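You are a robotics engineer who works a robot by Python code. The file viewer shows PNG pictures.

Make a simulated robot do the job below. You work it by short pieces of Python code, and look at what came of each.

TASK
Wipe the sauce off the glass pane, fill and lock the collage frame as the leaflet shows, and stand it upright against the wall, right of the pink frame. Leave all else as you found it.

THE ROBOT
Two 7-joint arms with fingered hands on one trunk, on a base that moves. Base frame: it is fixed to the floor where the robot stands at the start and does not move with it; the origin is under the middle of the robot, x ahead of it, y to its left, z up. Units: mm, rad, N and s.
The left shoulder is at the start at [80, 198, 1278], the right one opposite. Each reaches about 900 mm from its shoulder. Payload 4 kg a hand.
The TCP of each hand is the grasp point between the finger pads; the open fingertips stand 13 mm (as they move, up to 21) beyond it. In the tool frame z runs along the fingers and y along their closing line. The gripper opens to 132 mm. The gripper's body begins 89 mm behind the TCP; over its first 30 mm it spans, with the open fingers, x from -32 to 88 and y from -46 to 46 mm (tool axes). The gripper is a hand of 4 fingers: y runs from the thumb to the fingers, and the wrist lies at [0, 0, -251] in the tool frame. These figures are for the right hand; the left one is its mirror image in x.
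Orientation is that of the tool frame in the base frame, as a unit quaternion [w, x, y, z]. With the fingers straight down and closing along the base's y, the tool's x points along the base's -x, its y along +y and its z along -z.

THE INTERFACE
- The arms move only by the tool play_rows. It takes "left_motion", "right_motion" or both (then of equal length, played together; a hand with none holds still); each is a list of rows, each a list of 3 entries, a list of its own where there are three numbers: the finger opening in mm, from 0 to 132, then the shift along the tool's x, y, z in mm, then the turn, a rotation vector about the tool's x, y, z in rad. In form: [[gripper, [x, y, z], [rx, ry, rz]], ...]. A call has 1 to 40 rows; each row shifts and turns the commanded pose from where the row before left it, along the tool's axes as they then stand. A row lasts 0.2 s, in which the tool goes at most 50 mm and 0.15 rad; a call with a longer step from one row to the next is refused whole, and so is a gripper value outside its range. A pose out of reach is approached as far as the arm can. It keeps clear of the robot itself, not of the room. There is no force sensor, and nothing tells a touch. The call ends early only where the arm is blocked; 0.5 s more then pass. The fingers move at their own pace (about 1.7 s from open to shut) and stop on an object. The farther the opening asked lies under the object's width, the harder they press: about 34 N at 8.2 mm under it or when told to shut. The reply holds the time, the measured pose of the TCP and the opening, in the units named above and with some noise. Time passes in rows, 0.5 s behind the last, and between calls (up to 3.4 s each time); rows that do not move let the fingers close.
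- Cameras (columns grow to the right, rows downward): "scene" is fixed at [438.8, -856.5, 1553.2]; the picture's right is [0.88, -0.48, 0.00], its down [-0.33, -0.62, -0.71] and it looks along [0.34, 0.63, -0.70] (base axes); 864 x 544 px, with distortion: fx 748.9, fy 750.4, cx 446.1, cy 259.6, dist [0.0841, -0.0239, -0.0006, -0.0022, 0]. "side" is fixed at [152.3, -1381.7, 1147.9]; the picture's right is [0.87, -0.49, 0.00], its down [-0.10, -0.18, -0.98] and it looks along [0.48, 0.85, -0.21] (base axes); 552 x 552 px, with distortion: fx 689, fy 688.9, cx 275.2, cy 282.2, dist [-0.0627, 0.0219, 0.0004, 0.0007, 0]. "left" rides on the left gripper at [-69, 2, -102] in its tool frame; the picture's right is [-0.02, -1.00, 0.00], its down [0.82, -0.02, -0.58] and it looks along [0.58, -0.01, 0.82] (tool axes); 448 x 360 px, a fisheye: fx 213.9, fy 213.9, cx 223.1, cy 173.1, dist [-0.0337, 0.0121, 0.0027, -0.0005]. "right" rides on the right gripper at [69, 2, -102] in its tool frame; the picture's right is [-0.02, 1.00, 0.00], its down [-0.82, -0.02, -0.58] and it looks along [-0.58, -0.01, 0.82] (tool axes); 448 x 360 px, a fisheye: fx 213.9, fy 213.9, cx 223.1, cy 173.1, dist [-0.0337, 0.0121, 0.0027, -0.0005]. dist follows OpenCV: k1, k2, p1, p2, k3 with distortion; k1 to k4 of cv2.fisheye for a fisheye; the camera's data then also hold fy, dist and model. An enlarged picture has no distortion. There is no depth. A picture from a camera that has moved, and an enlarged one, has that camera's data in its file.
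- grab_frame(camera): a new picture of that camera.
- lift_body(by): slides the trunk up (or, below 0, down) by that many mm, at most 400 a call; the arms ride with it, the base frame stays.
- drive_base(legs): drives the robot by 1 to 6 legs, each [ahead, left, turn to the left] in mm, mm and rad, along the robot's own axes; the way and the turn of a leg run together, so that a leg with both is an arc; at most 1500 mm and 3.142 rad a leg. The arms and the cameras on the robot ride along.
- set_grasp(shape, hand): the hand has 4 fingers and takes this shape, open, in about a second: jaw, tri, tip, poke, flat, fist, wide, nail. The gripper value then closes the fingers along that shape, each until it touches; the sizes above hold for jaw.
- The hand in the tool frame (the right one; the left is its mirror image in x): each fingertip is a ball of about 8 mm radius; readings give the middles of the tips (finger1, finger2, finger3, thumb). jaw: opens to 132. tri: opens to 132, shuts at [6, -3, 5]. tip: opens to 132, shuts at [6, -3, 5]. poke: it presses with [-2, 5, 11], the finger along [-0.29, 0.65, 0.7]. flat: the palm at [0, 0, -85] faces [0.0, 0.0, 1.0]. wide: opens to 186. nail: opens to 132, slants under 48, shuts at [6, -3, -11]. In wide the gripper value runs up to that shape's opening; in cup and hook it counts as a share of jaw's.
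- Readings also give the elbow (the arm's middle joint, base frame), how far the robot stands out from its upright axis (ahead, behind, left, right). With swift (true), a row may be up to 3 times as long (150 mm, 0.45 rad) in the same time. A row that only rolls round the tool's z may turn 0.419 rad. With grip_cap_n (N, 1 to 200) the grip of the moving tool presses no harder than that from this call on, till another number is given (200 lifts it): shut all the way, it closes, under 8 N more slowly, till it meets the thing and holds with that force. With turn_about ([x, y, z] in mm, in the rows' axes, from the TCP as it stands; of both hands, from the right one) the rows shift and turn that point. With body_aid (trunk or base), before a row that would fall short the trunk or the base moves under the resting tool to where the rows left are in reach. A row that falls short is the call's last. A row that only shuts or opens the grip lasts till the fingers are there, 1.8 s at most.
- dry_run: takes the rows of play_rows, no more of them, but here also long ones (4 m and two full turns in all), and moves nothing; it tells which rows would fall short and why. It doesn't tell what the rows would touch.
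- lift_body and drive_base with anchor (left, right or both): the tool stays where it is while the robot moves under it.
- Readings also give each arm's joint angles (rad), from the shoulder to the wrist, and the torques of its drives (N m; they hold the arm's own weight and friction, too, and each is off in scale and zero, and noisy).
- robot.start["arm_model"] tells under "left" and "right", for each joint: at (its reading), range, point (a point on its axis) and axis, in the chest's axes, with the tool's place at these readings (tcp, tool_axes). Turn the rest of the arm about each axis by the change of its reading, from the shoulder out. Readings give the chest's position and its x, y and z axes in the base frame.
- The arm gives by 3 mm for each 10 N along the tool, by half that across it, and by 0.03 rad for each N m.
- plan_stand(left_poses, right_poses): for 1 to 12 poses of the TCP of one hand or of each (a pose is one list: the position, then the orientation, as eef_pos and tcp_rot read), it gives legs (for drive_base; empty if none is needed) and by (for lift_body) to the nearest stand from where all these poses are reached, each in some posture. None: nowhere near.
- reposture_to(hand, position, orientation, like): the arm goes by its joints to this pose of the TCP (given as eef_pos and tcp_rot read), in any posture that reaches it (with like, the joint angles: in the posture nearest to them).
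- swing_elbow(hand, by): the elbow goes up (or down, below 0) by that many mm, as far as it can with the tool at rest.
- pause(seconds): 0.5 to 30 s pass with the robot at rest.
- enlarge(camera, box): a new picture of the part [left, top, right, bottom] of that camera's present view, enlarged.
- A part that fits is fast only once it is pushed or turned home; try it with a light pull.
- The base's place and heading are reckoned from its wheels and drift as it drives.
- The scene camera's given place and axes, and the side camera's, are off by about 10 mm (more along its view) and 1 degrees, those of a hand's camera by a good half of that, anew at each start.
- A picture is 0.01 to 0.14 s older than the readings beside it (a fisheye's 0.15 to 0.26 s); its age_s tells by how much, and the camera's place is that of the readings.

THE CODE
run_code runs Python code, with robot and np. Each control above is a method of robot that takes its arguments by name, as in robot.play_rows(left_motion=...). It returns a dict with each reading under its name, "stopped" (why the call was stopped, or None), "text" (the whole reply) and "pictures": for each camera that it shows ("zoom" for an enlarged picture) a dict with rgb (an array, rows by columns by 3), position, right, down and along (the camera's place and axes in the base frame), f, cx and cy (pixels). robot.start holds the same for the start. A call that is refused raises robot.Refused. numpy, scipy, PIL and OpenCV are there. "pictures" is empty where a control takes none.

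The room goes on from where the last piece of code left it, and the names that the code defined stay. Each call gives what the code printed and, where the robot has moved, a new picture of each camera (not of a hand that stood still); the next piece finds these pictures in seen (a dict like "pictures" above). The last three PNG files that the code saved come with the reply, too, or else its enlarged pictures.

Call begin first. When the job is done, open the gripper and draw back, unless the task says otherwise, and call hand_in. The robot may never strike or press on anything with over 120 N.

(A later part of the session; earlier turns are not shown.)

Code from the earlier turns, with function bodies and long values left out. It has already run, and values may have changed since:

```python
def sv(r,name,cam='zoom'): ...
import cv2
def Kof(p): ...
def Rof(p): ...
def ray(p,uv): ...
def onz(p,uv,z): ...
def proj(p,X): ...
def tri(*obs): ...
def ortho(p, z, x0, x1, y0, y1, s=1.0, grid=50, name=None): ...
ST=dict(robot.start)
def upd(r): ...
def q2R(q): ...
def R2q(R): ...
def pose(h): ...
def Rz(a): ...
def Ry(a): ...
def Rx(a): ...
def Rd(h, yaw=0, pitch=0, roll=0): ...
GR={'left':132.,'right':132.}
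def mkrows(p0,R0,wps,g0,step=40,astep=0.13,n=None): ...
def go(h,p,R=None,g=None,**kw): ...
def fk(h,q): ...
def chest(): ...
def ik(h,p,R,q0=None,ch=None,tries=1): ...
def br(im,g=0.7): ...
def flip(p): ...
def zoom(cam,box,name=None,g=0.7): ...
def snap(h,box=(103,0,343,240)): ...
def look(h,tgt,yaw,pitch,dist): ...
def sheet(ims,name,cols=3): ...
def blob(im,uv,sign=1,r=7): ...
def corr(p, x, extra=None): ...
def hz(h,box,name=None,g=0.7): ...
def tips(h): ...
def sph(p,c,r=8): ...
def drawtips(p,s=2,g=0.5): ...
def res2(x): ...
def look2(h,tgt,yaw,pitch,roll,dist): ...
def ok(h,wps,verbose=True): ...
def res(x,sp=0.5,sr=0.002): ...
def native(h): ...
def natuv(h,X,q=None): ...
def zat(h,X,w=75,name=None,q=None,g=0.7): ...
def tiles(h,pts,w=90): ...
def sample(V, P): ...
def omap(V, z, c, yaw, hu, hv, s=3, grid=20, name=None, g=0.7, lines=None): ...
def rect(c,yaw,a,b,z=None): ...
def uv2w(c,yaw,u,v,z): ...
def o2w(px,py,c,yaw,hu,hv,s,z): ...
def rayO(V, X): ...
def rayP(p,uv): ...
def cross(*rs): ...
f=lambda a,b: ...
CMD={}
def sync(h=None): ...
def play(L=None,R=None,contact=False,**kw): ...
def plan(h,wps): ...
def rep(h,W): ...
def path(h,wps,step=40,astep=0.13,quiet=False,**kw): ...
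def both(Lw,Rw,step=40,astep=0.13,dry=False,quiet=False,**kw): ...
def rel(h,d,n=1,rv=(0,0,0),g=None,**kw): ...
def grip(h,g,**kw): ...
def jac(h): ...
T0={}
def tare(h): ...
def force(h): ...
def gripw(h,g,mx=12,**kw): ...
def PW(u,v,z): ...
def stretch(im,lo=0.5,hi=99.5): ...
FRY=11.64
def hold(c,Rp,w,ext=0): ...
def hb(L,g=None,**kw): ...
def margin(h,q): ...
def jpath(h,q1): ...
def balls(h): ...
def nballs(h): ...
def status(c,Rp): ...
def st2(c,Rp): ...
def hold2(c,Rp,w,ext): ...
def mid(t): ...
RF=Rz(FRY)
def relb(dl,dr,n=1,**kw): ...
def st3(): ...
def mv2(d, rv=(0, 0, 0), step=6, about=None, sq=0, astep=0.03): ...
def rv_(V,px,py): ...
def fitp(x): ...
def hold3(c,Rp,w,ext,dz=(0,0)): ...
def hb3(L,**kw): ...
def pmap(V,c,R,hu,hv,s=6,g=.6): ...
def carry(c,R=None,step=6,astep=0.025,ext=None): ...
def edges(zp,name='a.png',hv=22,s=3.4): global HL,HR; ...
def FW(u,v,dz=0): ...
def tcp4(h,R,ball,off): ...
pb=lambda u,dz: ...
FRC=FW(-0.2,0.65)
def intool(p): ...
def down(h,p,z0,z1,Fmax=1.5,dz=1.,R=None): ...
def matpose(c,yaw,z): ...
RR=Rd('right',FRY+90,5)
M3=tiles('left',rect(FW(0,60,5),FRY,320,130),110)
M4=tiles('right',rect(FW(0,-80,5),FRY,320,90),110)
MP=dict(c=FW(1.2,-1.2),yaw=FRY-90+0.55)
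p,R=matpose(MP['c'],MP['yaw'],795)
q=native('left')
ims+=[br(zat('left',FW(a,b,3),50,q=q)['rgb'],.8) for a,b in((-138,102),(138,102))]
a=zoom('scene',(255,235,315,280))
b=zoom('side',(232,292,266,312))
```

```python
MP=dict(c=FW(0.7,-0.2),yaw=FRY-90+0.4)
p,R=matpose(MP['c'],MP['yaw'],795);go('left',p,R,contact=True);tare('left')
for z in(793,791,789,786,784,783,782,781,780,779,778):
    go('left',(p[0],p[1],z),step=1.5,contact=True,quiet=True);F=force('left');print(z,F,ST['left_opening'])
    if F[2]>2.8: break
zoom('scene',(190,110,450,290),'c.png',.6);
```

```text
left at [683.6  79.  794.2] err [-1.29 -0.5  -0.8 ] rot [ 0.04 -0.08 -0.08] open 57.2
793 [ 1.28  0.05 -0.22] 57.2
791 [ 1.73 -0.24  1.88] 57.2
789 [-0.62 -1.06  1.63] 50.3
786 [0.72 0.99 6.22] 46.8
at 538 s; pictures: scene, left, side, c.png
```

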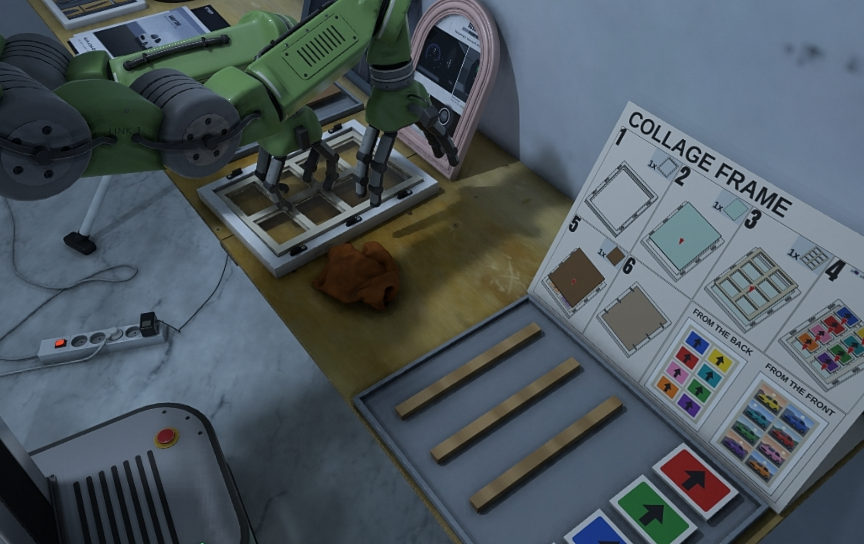

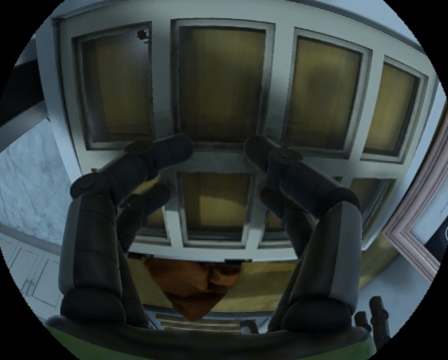

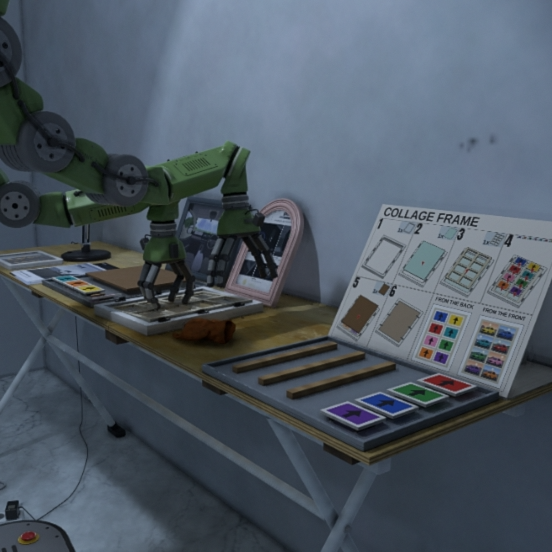

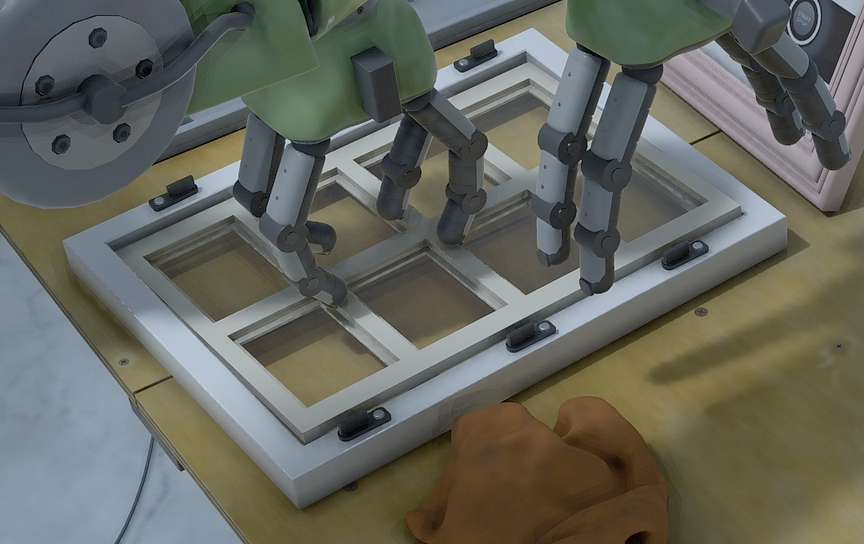

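```python
rel('left',(0,0,2.5),1,contact=True)
gripw('left',84,contact=True)
rel('left',(0,0,30),5,contact=True)
go('right',(690,-230,880),Rd('right',0),88)
def survey(h='left',name='a.png',z=773.5,s=3.4,u=20,v=0):
    go(h,FW(u,v,120),Rd(h,FRY,-12),132,quiet=True)
    if ST[h+'_shape']!='wide': upd(robot.set_grasp(shape='wide',hand=h));GR[h]=186.
    else: gripw(h,186)
    upd(robot.pause(seconds=.5));V=tiles(h,rect(FRC,FRY,335,265),100)
    omap(V,z,FRC,FRY,170,135,s,name=name,g=.8);print('cam',(V['position']-FRC)@RF);return V
F3=survey()
```

```text
left grip [84.6, 85.1, 85.1] t 541.8
right at [ 690.1 -230.2  879.3] err [ 0.1 -0.2 -0.7] rot [ 0.46 -0.11 -0.11] open 87.1
cam [-34.21   2.15 234.64]
at 551 s; pictures: scene, right, left, side, a.png
```

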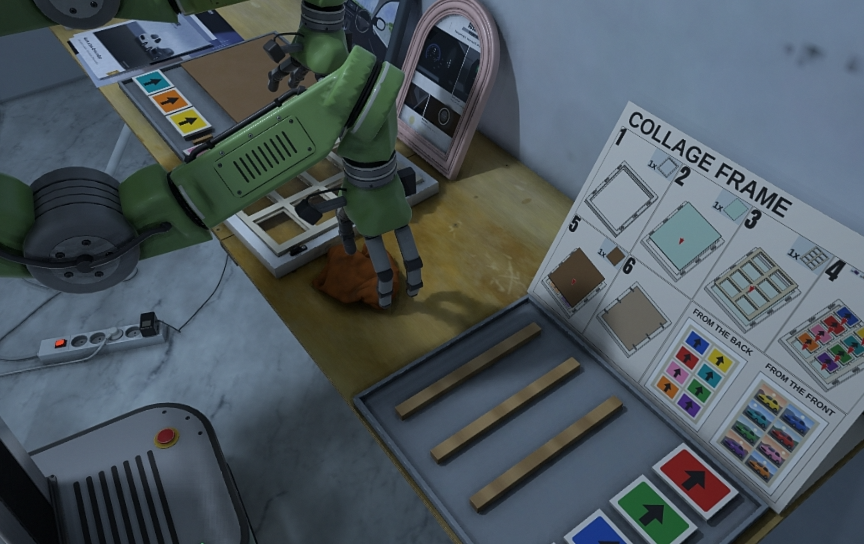

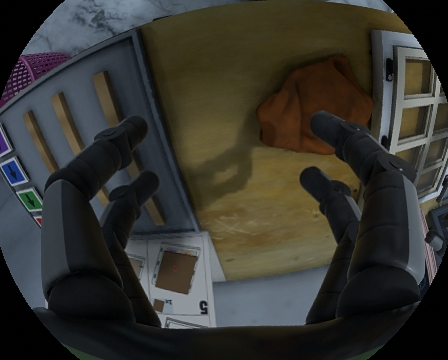

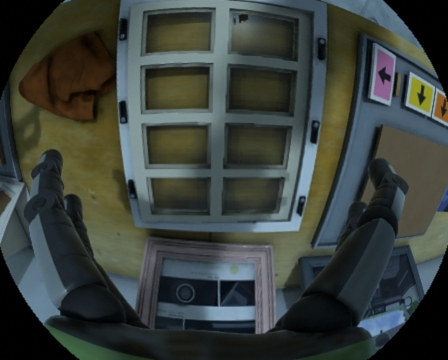

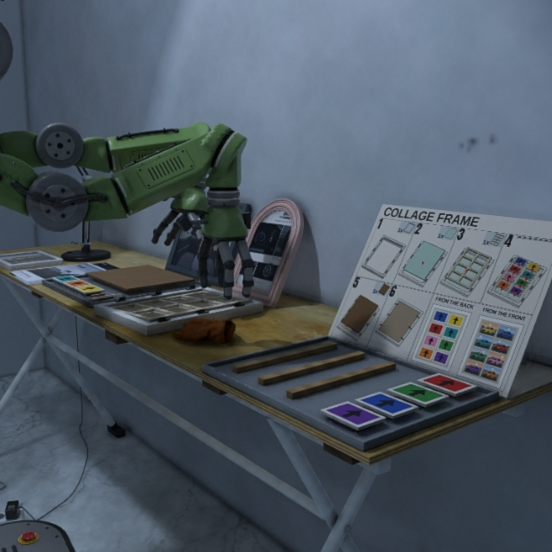

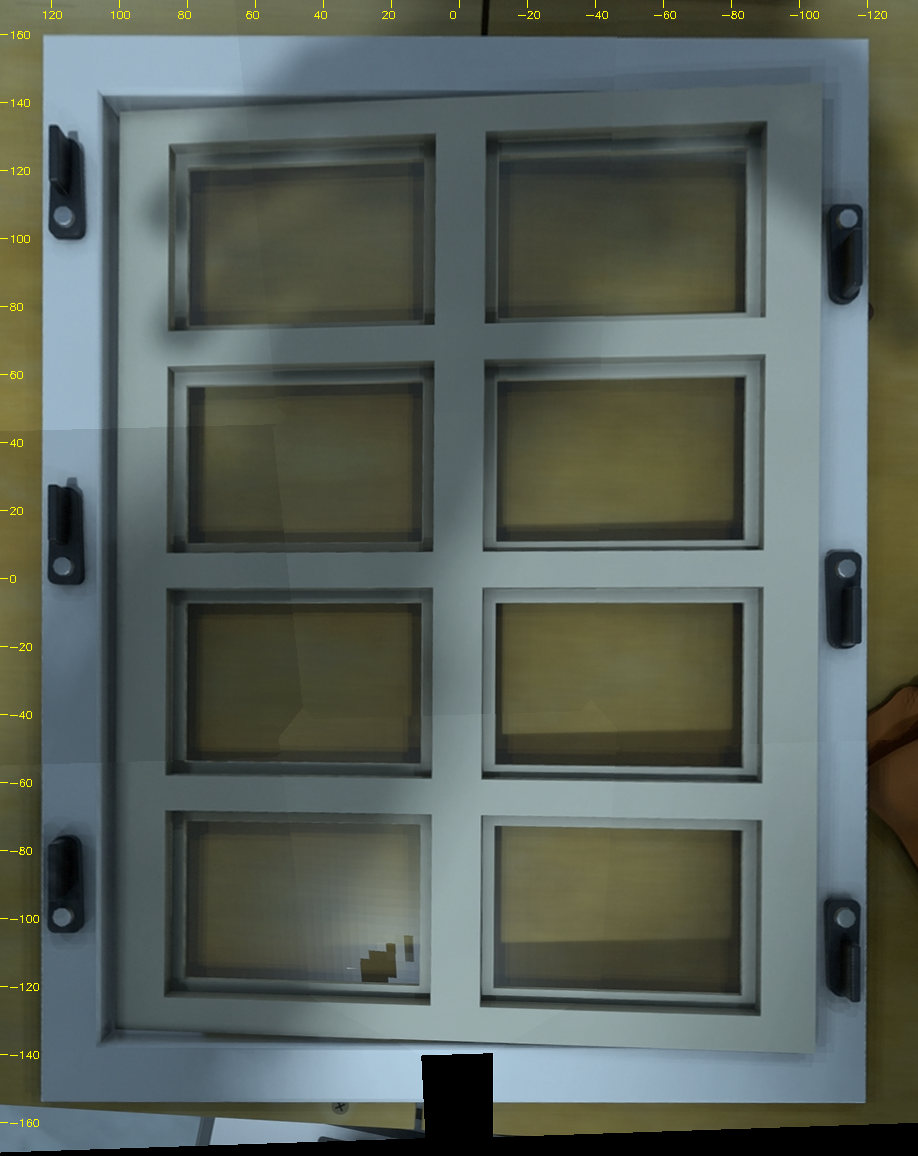

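```python
FRC=FW(2.4,1.0)
go('left',FW(-10,190,120),Rd('left',FRY,0),quiet=True)
RR=Rd('right',FRY-90,-15)
pr=lambda v,dz: tcp4('right',RR,FW(-2,v,dz),(-18,0,5))
path('right',[(pr(-130,70),RR,88),(pr(-116,25),)],step=20)
go('right',pr(-116,10),step=4);tare('right')
for v in(-113,-112,-111,-110,-109,-108):
    go('right',pr(v,10),step=1,contact=True,quiet=True);F=force('right')@RF;print(v,F,(nballs('right')-FRC)@RF)
    if F[1]<-2.5: break
go('right',pr(-116,45),step=8,contact=True)
zoom('scene',(190,110,450,290),'c.png',.6)
zoom('side',(90,275,270,345),'b.png',.6);
```

```text
right at [736.1 -11.4 808. ] err [-0.82 -1.38  0.01] rot [ 0.12 -0.13  0.05] open 87.1
right at [736.7 -11.9 793. ] err [-0.22 -1.88  0.01] rot [ 0.01 -0.04  0.05] open 87.1
-113 [-0.69  0.39 -0.77] [  -1.71 -112.67   10.41]
-112 [-0.76  0.21  0.33] [  -1.77 -111.94    9.51]
-111 [-0.6  -0.04  1.04] [  -1.76 -111.43   10.01]
-110 [-0.62  0.09 -0.64] [  -1.84 -110.8    10.51]
-109 [-0.87 -0.07  1.13] [  -1.89 -109.06   10.31]
-108 [-1.04  0.32  0.22] [  -1.78 -108.06   10.41]
right at [735.9  -9.3 829.1] err [-1.02  0.72  1.11] rot [ 0.1  -0.1   0.03] open 87.5
at 563 s; pictures: scene, right, left, side, c.png, b.png
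```

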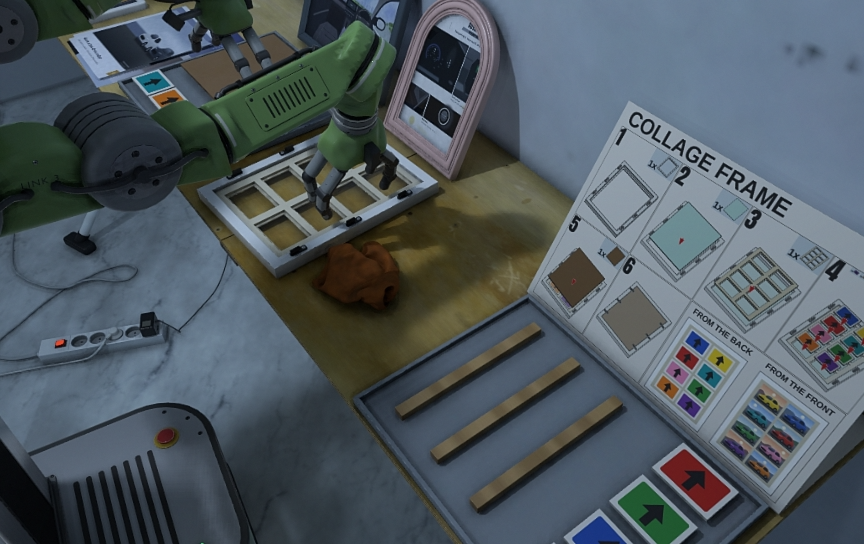

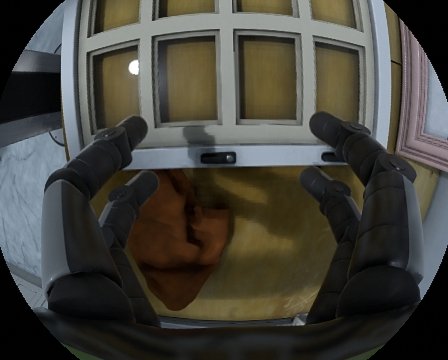

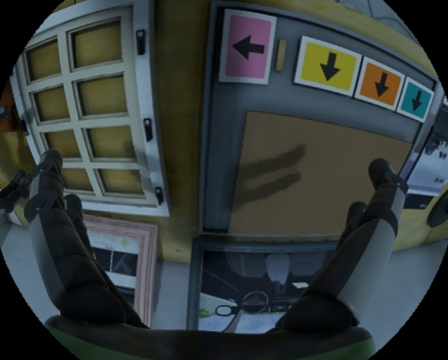

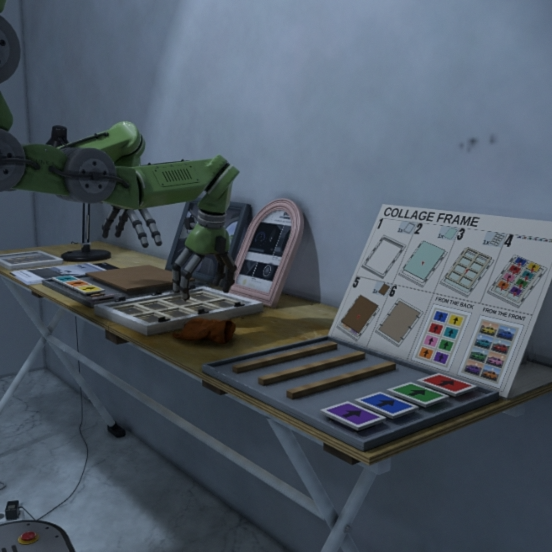

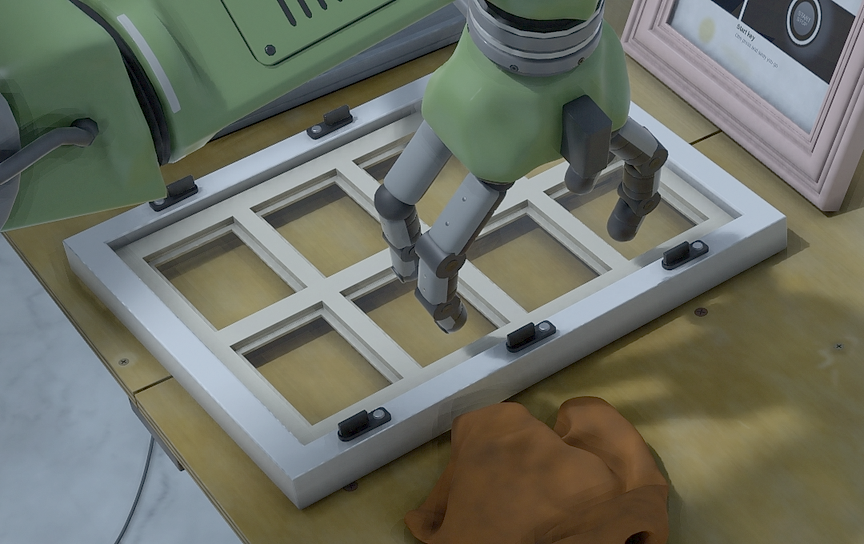

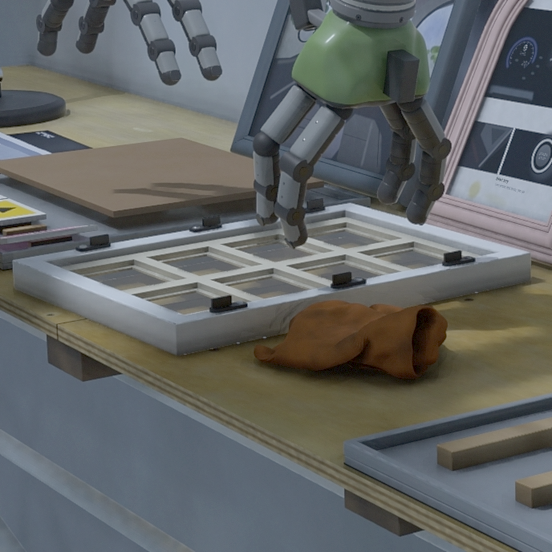

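```python
go('right',(690,-260,880),Rd('right',-20),88)
r=upd(robot.drive_base(legs=[[-45,95,0]]));sync();print(r['robot x, y, heading'],r['chest position'])
CL0=np.array([585,440,770.])
go('left',(615,445,880),Rd('left',8,-12));upd(robot.pause(seconds=.5));print(ST['left_joint angles'])
K1=tiles('left',rect(CL0,8,130,360),100)
omap(K1,770,CL0,8,70,190,3.6,10,name='a.png',g=.8);print((K1['position']-CL0)@Rz(8))
zoom('side',(405,295,535,400),'b.png',.7);
```

```text
right at [ 688.6 -260.1  879.3] err [-1.4 -0.1 -0.7] rot [ 0.09 -0.13  0.08] open 87.5
[157.4, 102.1, 0.0] [157.6, 100.8, 1284.6]
left at [616.2 442.3 879.9] err [ 1.2 -2.7 -0.1] rot [ 0.41 -0.    0.26] open 184.9
[0.337, -0.143, 1.443, 0.456, 0.979, -2.557, -0.75]
[-20.78   0.96 225.3 ]
at 569 s; pictures: scene, right, left, side, a.png, b.png
```

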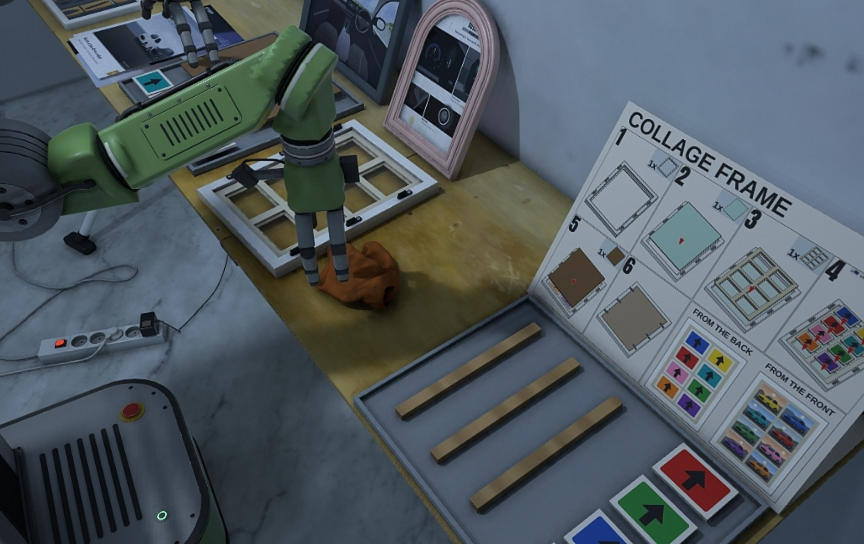

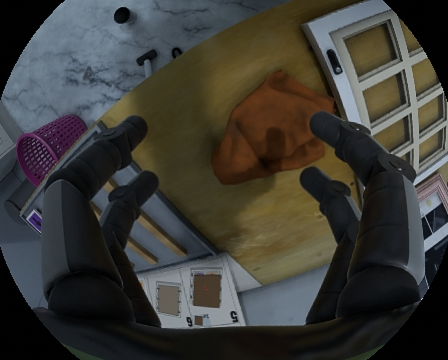

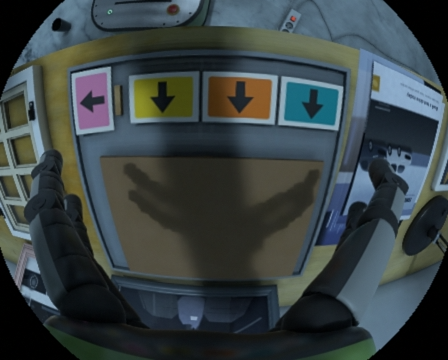

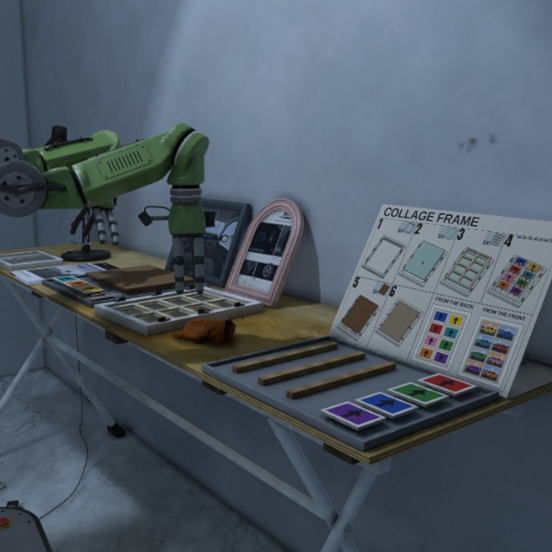

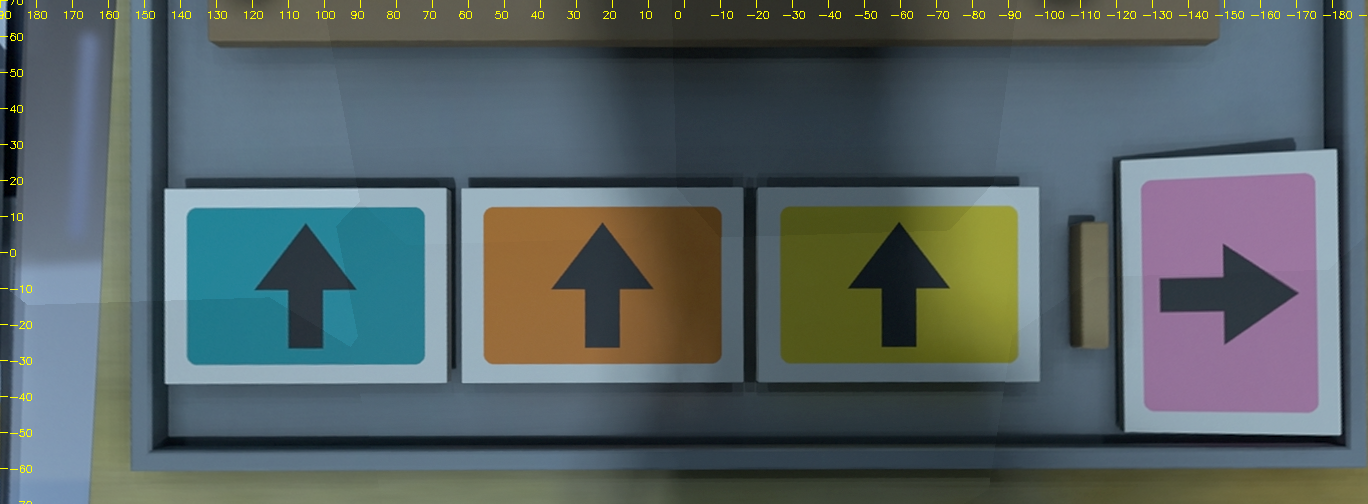

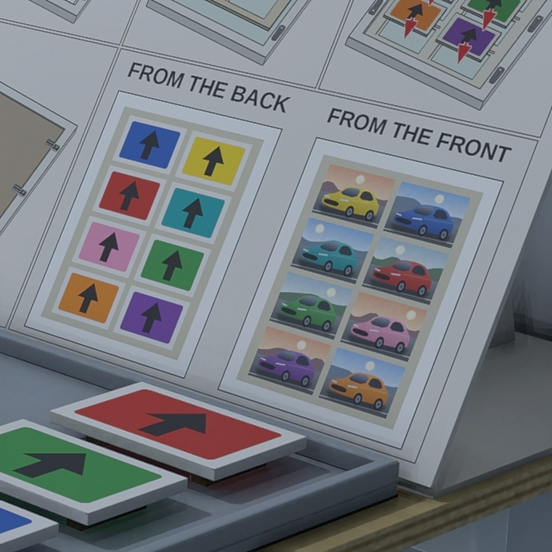

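```python
def rsegs(cu,cv,a,b,m=4):
    # rectangle a (along u) by b (along v); normals point outward
    return [((cu+a/2,cv-b/2+m),(cu+a/2,cv+b/2-m),(1,0)),((cu-a/2,cv-b/2+m),(cu-a/2,cv+b/2-m),(-1,0)),((cu-a/2+m,cv+b/2),(cu+a/2-m,cv+b/2),(0,1)),((cu-a/2+m,cv-b/2),(cu+a/2-m,cv-b/2),(0,-1))]
def efit(V,c,yaw,segs,rng=3.,pol=1,scale=True,thr=4,it=3,ds=2.5,verb=True,chan=None):
    # pol=+1: brighter outward. Returns centre (with z from the scale), yaw
    c=np.array(c,float);P=[];N=[]
    for a,b,n in segs:
        a=np.array(a,float);b=np.array(b,float);k=max(2,int(np.linalg.norm(b-a)/ds))
        for t in np.linspace(0,1,k):P.append(a+(b-a)*t);N.append(n)
    P=np.c_[np.array(P),np.zeros(len(P))];N=np.c_[np.array(N,float),np.zeros(len(P))];T=np.c_[-N[:,1],N[:,0],N[:,2]];cam=V['position']
    for k in range(it):
        R=Rz(yaw);s=np.arange(-rng,rng+.01,.1)
        im=np.mean([sample(V,c+(P[:,None]+T[:,None]*o+N[:,None]*s[None,:,None])@R.T).astype(float) for o in(-.6,0,.6)],0)
        g=im.mean(2) if chan is None else chan(im)
        g=cv2.GaussianBlur(g,(0,0),sigmaX=2,sigmaY=.01);d=(g[:,6:]-g[:,:-6]);d=d*pol if pol else abs(d)
        j=d.argmax(1);w=d.max(1);e=s[3:-3][j];good=(w>thr)&(j>0)&(j<d.shape[1]-1)
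        A=np.c_[N[:,0],N[:,1],(P[:,0]*N[:,1]-P[:,1]*N[:,0])/50,(P*N).sum(1)/50][:,:4 if scale else 3]
        wt=good.astype(float);x=np.zeros(A.shape[1])
        for sg in(2,1,.6,.4,.25,.25):
            if sg<2: wt=good/(1+((e-A@x)/sg)**2)**2
            x=np.linalg.solve((A.T*wt)@A+1e-3*np.eye(len(x)),(A.T*wt)@e)
        c=c+R@[x[0],x[1],0];yaw+=np.degrees(x[2]/50)
        if scale: c=cam+(c-cam)/(1+x[3]/50)
        inl=good&(abs(e-A@x)<.35);rng=max(1.2,rng*.6)
    if verb: print('fit c',c,'yaw %.2f'%yaw,'inl %d/%d'%(inl.sum(),len(P)),'per side',[int((inl&(N@n>.5)).sum()) for n in((1,0,0),(-1,0,0),(0,1,0),(0,-1,0))])
    return c,yaw
def lines(segs): return [[a,b] for a,b,n in segs]
wht=lambda im: im.min(2)
for n,v in(('teal',105),('orange',22.5),('yellow',-59.5)):
    c=uv2w(CL0,8,-9,v,770)
    for sg in rsegs(0,0,43.5,66)[:0]: pass
    c1,y1=efit(K1,c,8,rsegs(0,0,43.5,66),chan=wht)
    c2,y2=efit(K1,c,8,rsegs(0,0,54,78),pol=-1,chan=wht)
```

```text
fit c [560.99 542.43 770.6 ] yaw 8.16 inl 74/74 per side [23, 23, 14, 14]
fit c [561.02 542.32 770.9 ] yaw 8.18 inl 92/92 per side [28, 28, 18, 18]
fit c [572.67 461.12 769.89] yaw 8.10 inl 74/74 per side [23, 23, 14, 14]
fit c [572.67 461.03 770.79] yaw 8.12 inl 92/92 per side [28, 28, 18, 18]
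fit c [584.39 379.35 769.35] yaw 8.14 inl 74/74 per side [23, 23, 14, 14]
fit c [584.21 380.2  771.26] yaw 8.10 inl 92/92 per side [28, 28, 18, 18]
at 569 s; pictures: none, as the robot has not moved
```

```python
CARD={'teal':(np.array([561,542.3,770.9]),8.15),'orange':(np.array([572.7,461,770.9]),8.1),'yellow':(np.array([584.2,380.2,770.9]),8.1)}
upd(robot.set_grasp(shape='jaw',hand='left'));GR['left']=132.
c,y=CARD['yellow'];RL=Rd('left',y-90)
print(ok('left',[(c+[0,0,50],RL),(c+[0,0,12],)]))
go('left',c+[0,0,45],RL,24);gripw('left',24)
V=tiles('left',rect(c,y,60,84),110);c1,y1=efit(V,c,y,rsegs(0,0,54,78),pol=-1,chan=wht)
omap(V,c1[2],c1,y1,45,55,5,10,'a.png',lines=lines(rsegs(0,0,54,78)))
zc=down('left',c1,790,780,1.8);print(ST['left_joint angles'])
```

```text
True
left at [582.5 379.7 817.1] err [-1.7 -0.5  1.2] rot [ 0.25 -0.06  0.09] open 23.6
left grip [23.6, 23.6] t 574.5
fit c [583.28 381.06 773.35] yaw 8.03 inl 56/92 per side [19, 1, 18, 18]
left down [(789.0, 1.9)] contact at 789.6
[0.234, -0.428, 0.986, 1.239, 0.808, -2.253, -2.426]
at 577 s; pictures: scene, left, side, a.png
```

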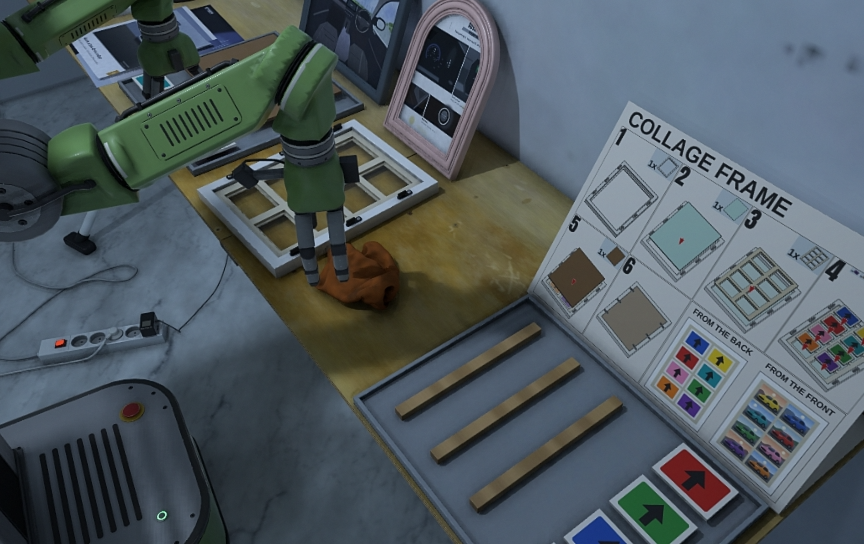

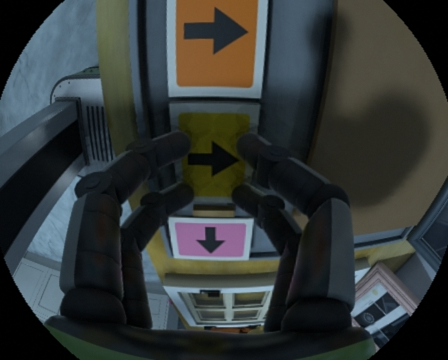

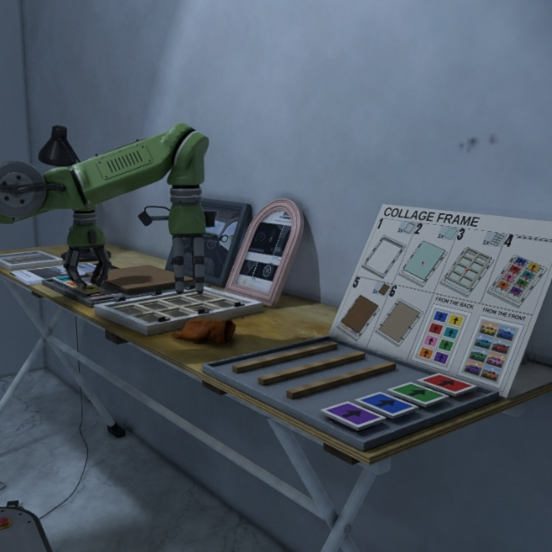

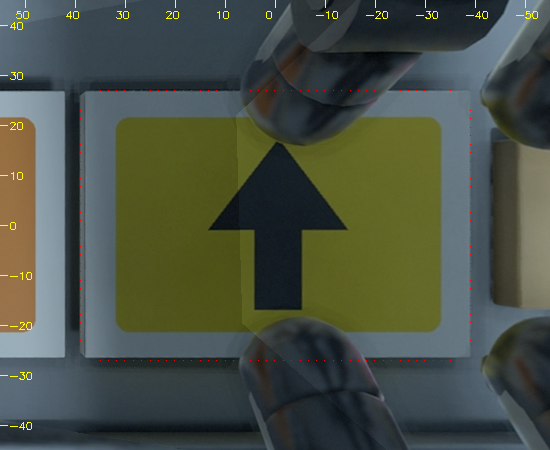

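```python
INN=rsegs(0,0,43.65,66.05,5)
def down(h,p,z0,z1,Fmax=4,dz=1.,R=None):
    go(h,(p[0],p[1],z0+1),R,step=5,quiet=True);t=np.array(ST[h+'_joint torques']);go(h,(p[0],p[1],z0),quiet=True);T0[h]=(t+ST[h+'_joint torques'])/2;log=[]
    for z in np.arange(z0-dz,z1-.01,-dz):
        go(h,(p[0],p[1],z),contact=True,quiet=True);F=force(h);log.append((float(round(z,1)),round(float(F[2]),1)))
        if F[2]>Fmax: break
    zc=z+max(F[2],0)/3.2;print(h,'down',log,'contact at',round(zc,1));return zc
c1,y1=efit(V,c,y,INN,chan=wht)
zc=down('left',(c+c1)/2,788,780)
c=(c+c1)/2
go('left',(c[0],c[1],zc+4),contact=True,quiet=True);gripw('left',52)
go('left',(c[0],c[1],zc-1.3),step=2,contact=True,quiet=True);print(force('left'))
a=zat('left',c,150)
gripw('left',0,grip_cap_n=8,contact=True);print(force('left'),ST['left_fingertips'])
b=zat('left',c,150)
rel('left',(0,0,8),4,contact=True);upd(robot.pause(seconds=1));print(force('left'),ST['left_opening'])
d=zat('left',c+[0,0,8],150)
sheet([br(a['rgb']),br(b['rgb']),br(d['rgb'])],'a.png')
zoom('side',(60,262,120,302),'b.png',.6);
```

```text
fit c [583.57 379.   770.56] yaw 8.12 inl 56/70 per side [14, 16, 13, 13]
left down [(787.0, -0.6), (786.0, 0.7), (785.0, 0.5), (784.0, -1.4), (783.0, 1.9), (782.0, 3.9), (781.0, 6.1)] contact at 782.9
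left grip [51.1, 51.2] t 583.2
[-0.41  0.    1.  ]
left grip [35.2, 34.4, 34.4] t 586.0
[-0.34  0.2   1.54] [[-17.6, 26.4, 5.8], [17.8, 27.2, 6.1], [18.5, -27.3, 4.5], [-17.9, -24.4, 5.3]]
[-0.05  0.09 -0.04] 34.4
at 588 s; pictures: scene, left, side, a.png, b.png
```

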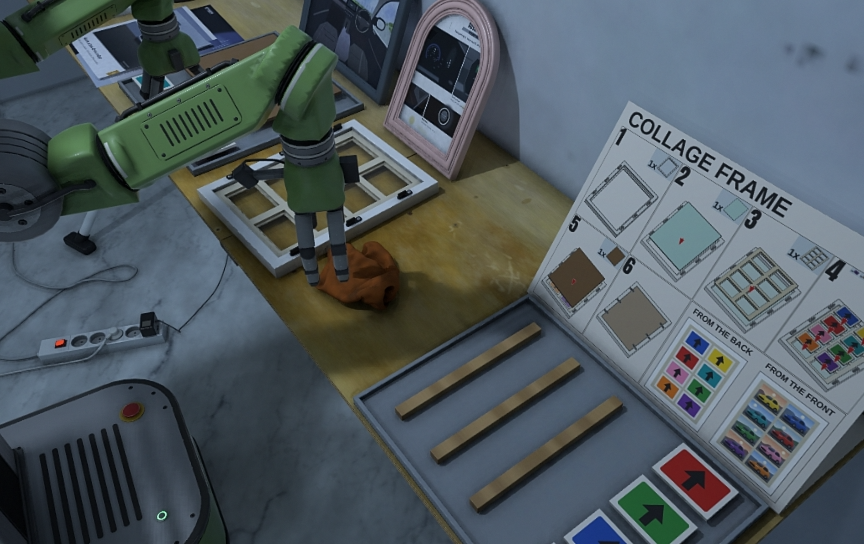

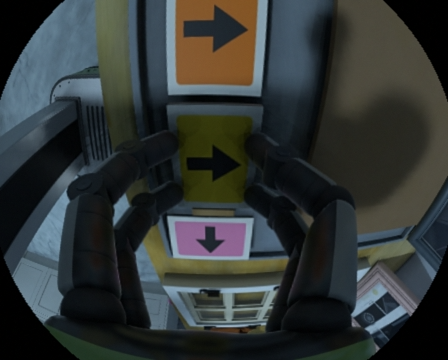

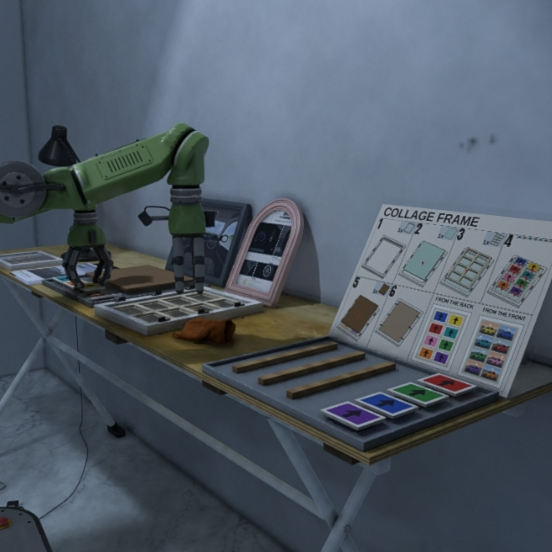

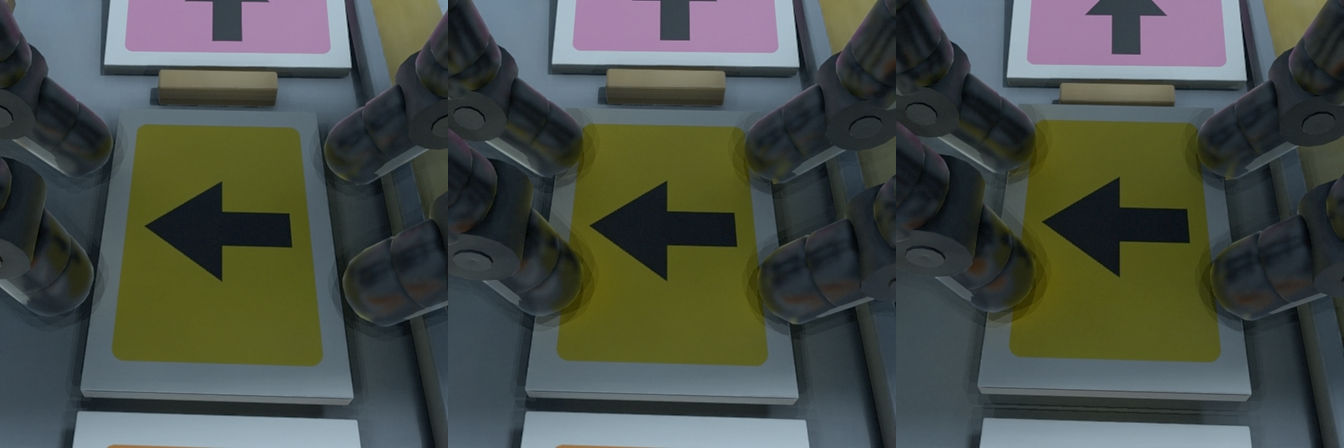

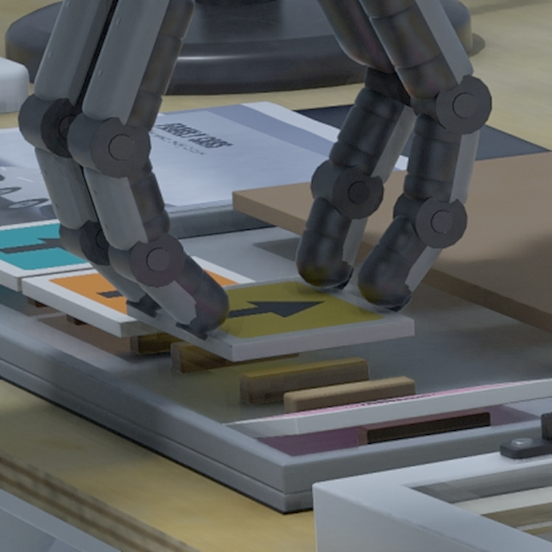

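```python
POCK={'blue':(-99,-47),'yellow':(-99,47),'red':(-33,-47),'teal':(-33,47),'pink':(33,-47),'green':(33,47),'orange':(99,-47),'purple':(99,47)}
MATC=FW(0,0.5,-5.5);MATY=FRY
def pk(n,dz=0): return MATC+Rz(MATY)@[*POCK[n],dz]
def msegs(near=None,r=125,skip=()):
    S=[]
    for n,(u,v) in POCK.items():
        if n in skip: continue
        for s in rsegs(u,v,55,79,5):
            m=(np.array(s[0])+s[1])/2
            if near is None or np.linalg.norm(m-POCK[near])<r: S.append(s)
    return S
rel('left',(0,0,27),5,contact=True)
t=pk('yellow',45);p0=CMD['left'][0]
W=[(p0+(t+[0,0,5]-p0)*f,Rd('left',y-90+(FRY+90-(y-90))*f)) for f in(.33,.66,1)]
if ok('left',W): path('left',W,step=20,astep=.12)
upd(robot.pause(seconds=.5));print(ST['left_joint angles'],ST['left_opening'])
V=tiles('left',rect(pk('yellow')+RF@[40,-30,0],FRY,190,190),110)
m,my=efit(V,MATC,MATY,msegs('yellow',150))
cc,cy=efit(V,CMD['left'][0]-[0,0,12.4],FRY,INN,chan=wht)
omap(V,m[2],m,my,150,115,4,10,'a.png',lines=lines(msegs()));
```

```text
left at [610.5 114.5 818. ] err [-1.67 -0.29  0.  ] rot [-0.32 -0.03 -0.36] open 34.7
[-0.454, -0.365, 1.497, 0.497, 0.656, -1.986, 1.304] 34.7
fit c [719.03  87.42 770.6 ] yaw 11.45 inl 212/468 per side [9, 117, 45, 41]
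fit c [611.36 114.7  807.69] yaw 11.25 inl 56/70 per side [17, 13, 13, 13]
at 596 s; pictures: scene, left, side, a.png
```

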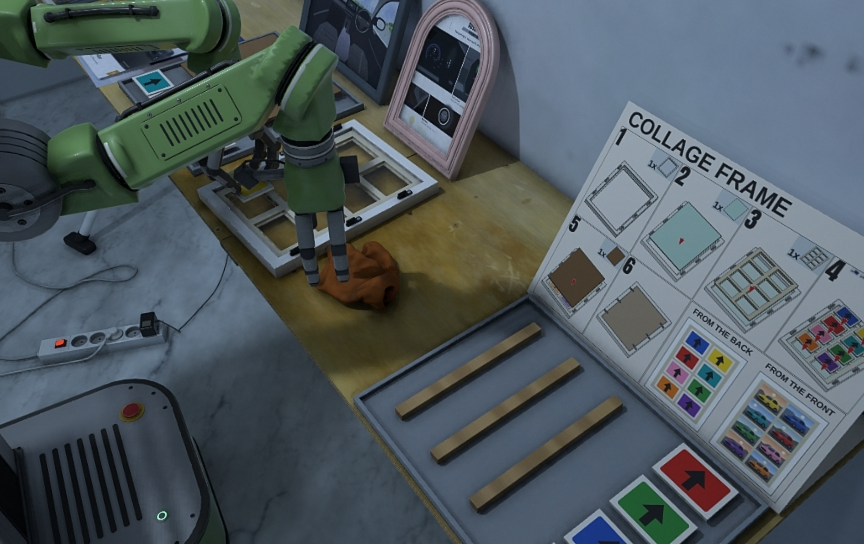

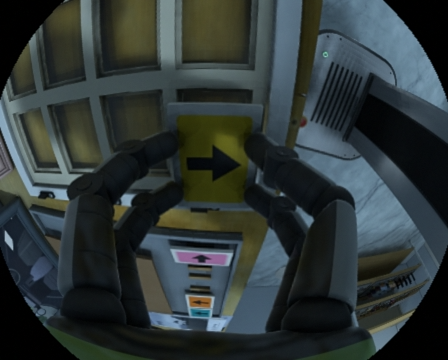

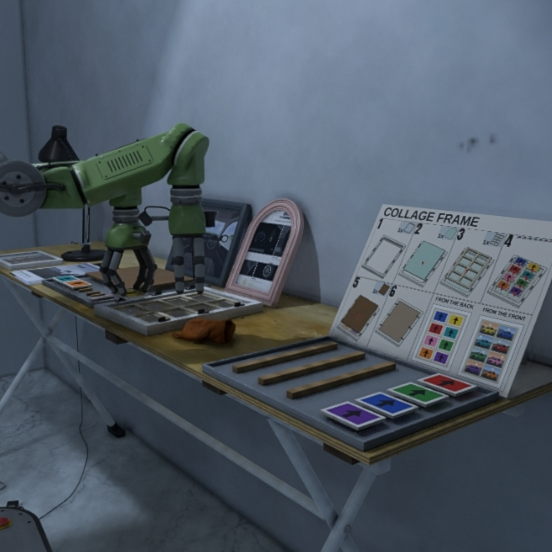

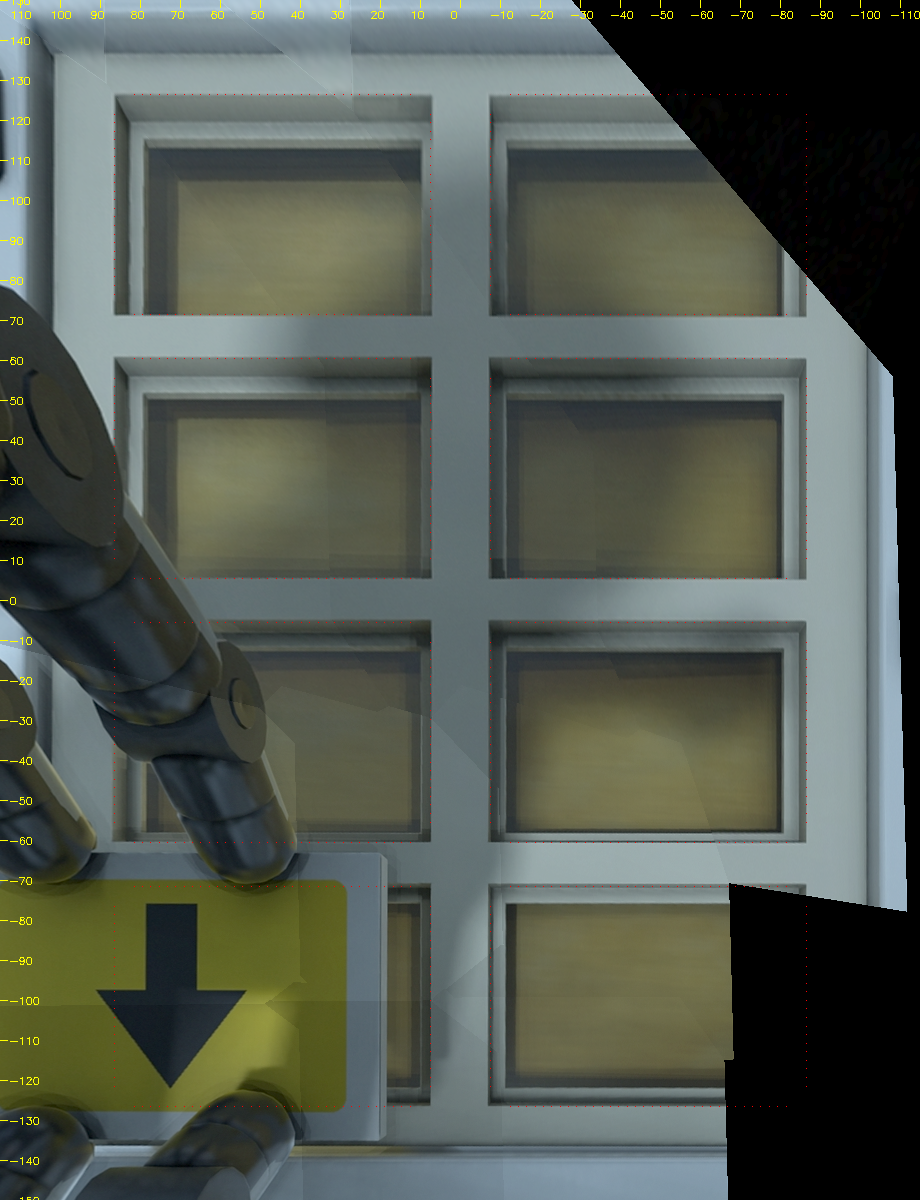

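```python
def msegs(near=None,r=125,skip=()):
    S=[]
    for n,(u,v) in POCK.items():
        if n in skip: continue
        for s in rsegs(u,v,55.5,79.4,5):
            m=(np.array(s[0])+s[1])/2
            if near is None or np.linalg.norm(m-POCK[near])<r: S.append(s)
    return S
DONE=[]
def measure(h,n,name=None):
    global MATC,MATY
    upd(robot.pause(seconds=.5));u,v=POCK[n]
    V=tiles(h,rect(MATC+Rz(MATY)@[np.clip(u,-55,55),v*.3,0],FRY,170,170),120)
    m,my=efit(V,MATC,MATY,msegs(n,135,DONE),rng=2.5)
    cc,cy=efit(V,CMD[h][0]-[0,0,12.4]+[0,0,m[2]-768.4],FRY,INN,chan=wht)
    d=(m+Rz(my)@[u,v,0]-cc);print('pocket-card',d@Rz(my),'dyaw %.2f'%(my-cy))
    if name: omap(V,m[2],m,my,150,115,3.5,10,name,lines=lines(msegs()))
    MATC=np.array([m[0],m[1],768.4]);MATY=my
    return d,my-cy,cc
def align(h,d,dy,cc,z):
    p,R=CMD[h];Q=Rz(dy);p1=cc+Q@(p-cc)+[d[0],d[1],0];p1[2]=z;go(h,p1,Q@R,step=6,contact=True,quiet=True)
d,dy,cc=measure('left','yellow');align('left',d,dy,cc,790)
d,dy,cc=measure('left','yellow','a.png');align('left',d,dy,cc,789)
p=CMD['left'][0].copy();tare('left')
for z in np.arange(787,779,-1.):
    go('left',(p[0],p[1],z),contact=True,quiet=True);F=force('left');print(z,F,ST['left_opening'])
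    if F[2]>3.5: break
zat('left',pk('yellow'),150,'b.png');zoom('scene',(205,160,285,215),'c.png');
```

```text
fit c [719.24  87.36 769.56] yaw 11.34 inl 246/369 per side [77, 88, 43, 38]
fit c [611.38 114.72 807.43] yaw 11.14 inl 56/70 per side [17, 13, 13, 13]
pocket-card [  1.37  -1.04 -37.87] dyaw 0.20
fit c [718.7   87.27 768.17] yaw 11.45 inl 211/369 per side [73, 78, 40, 20]
fit c [612.06 113.78 777.95] yaw 11.69 inl 57/70 per side [17, 14, 13, 13]
pocket-card [ 0.25 -0.15 -9.78] dyaw -0.24
787.0 [ 0.17 -0.2  -1.17] 34.7
786.0 [-0.01 -0.15  0.37] 34.7
785.0 [-0.16 -0.09  0.15] 34.7
784.0 [-0.21  0.16  0.28] 34.6
783.0 [-1.35  0.17  3.45] 34.6
782.0 [-1.    0.52  4.13] 34.6
at 602 s; pictures: scene, left, side, a.png, b.png, c.png
```

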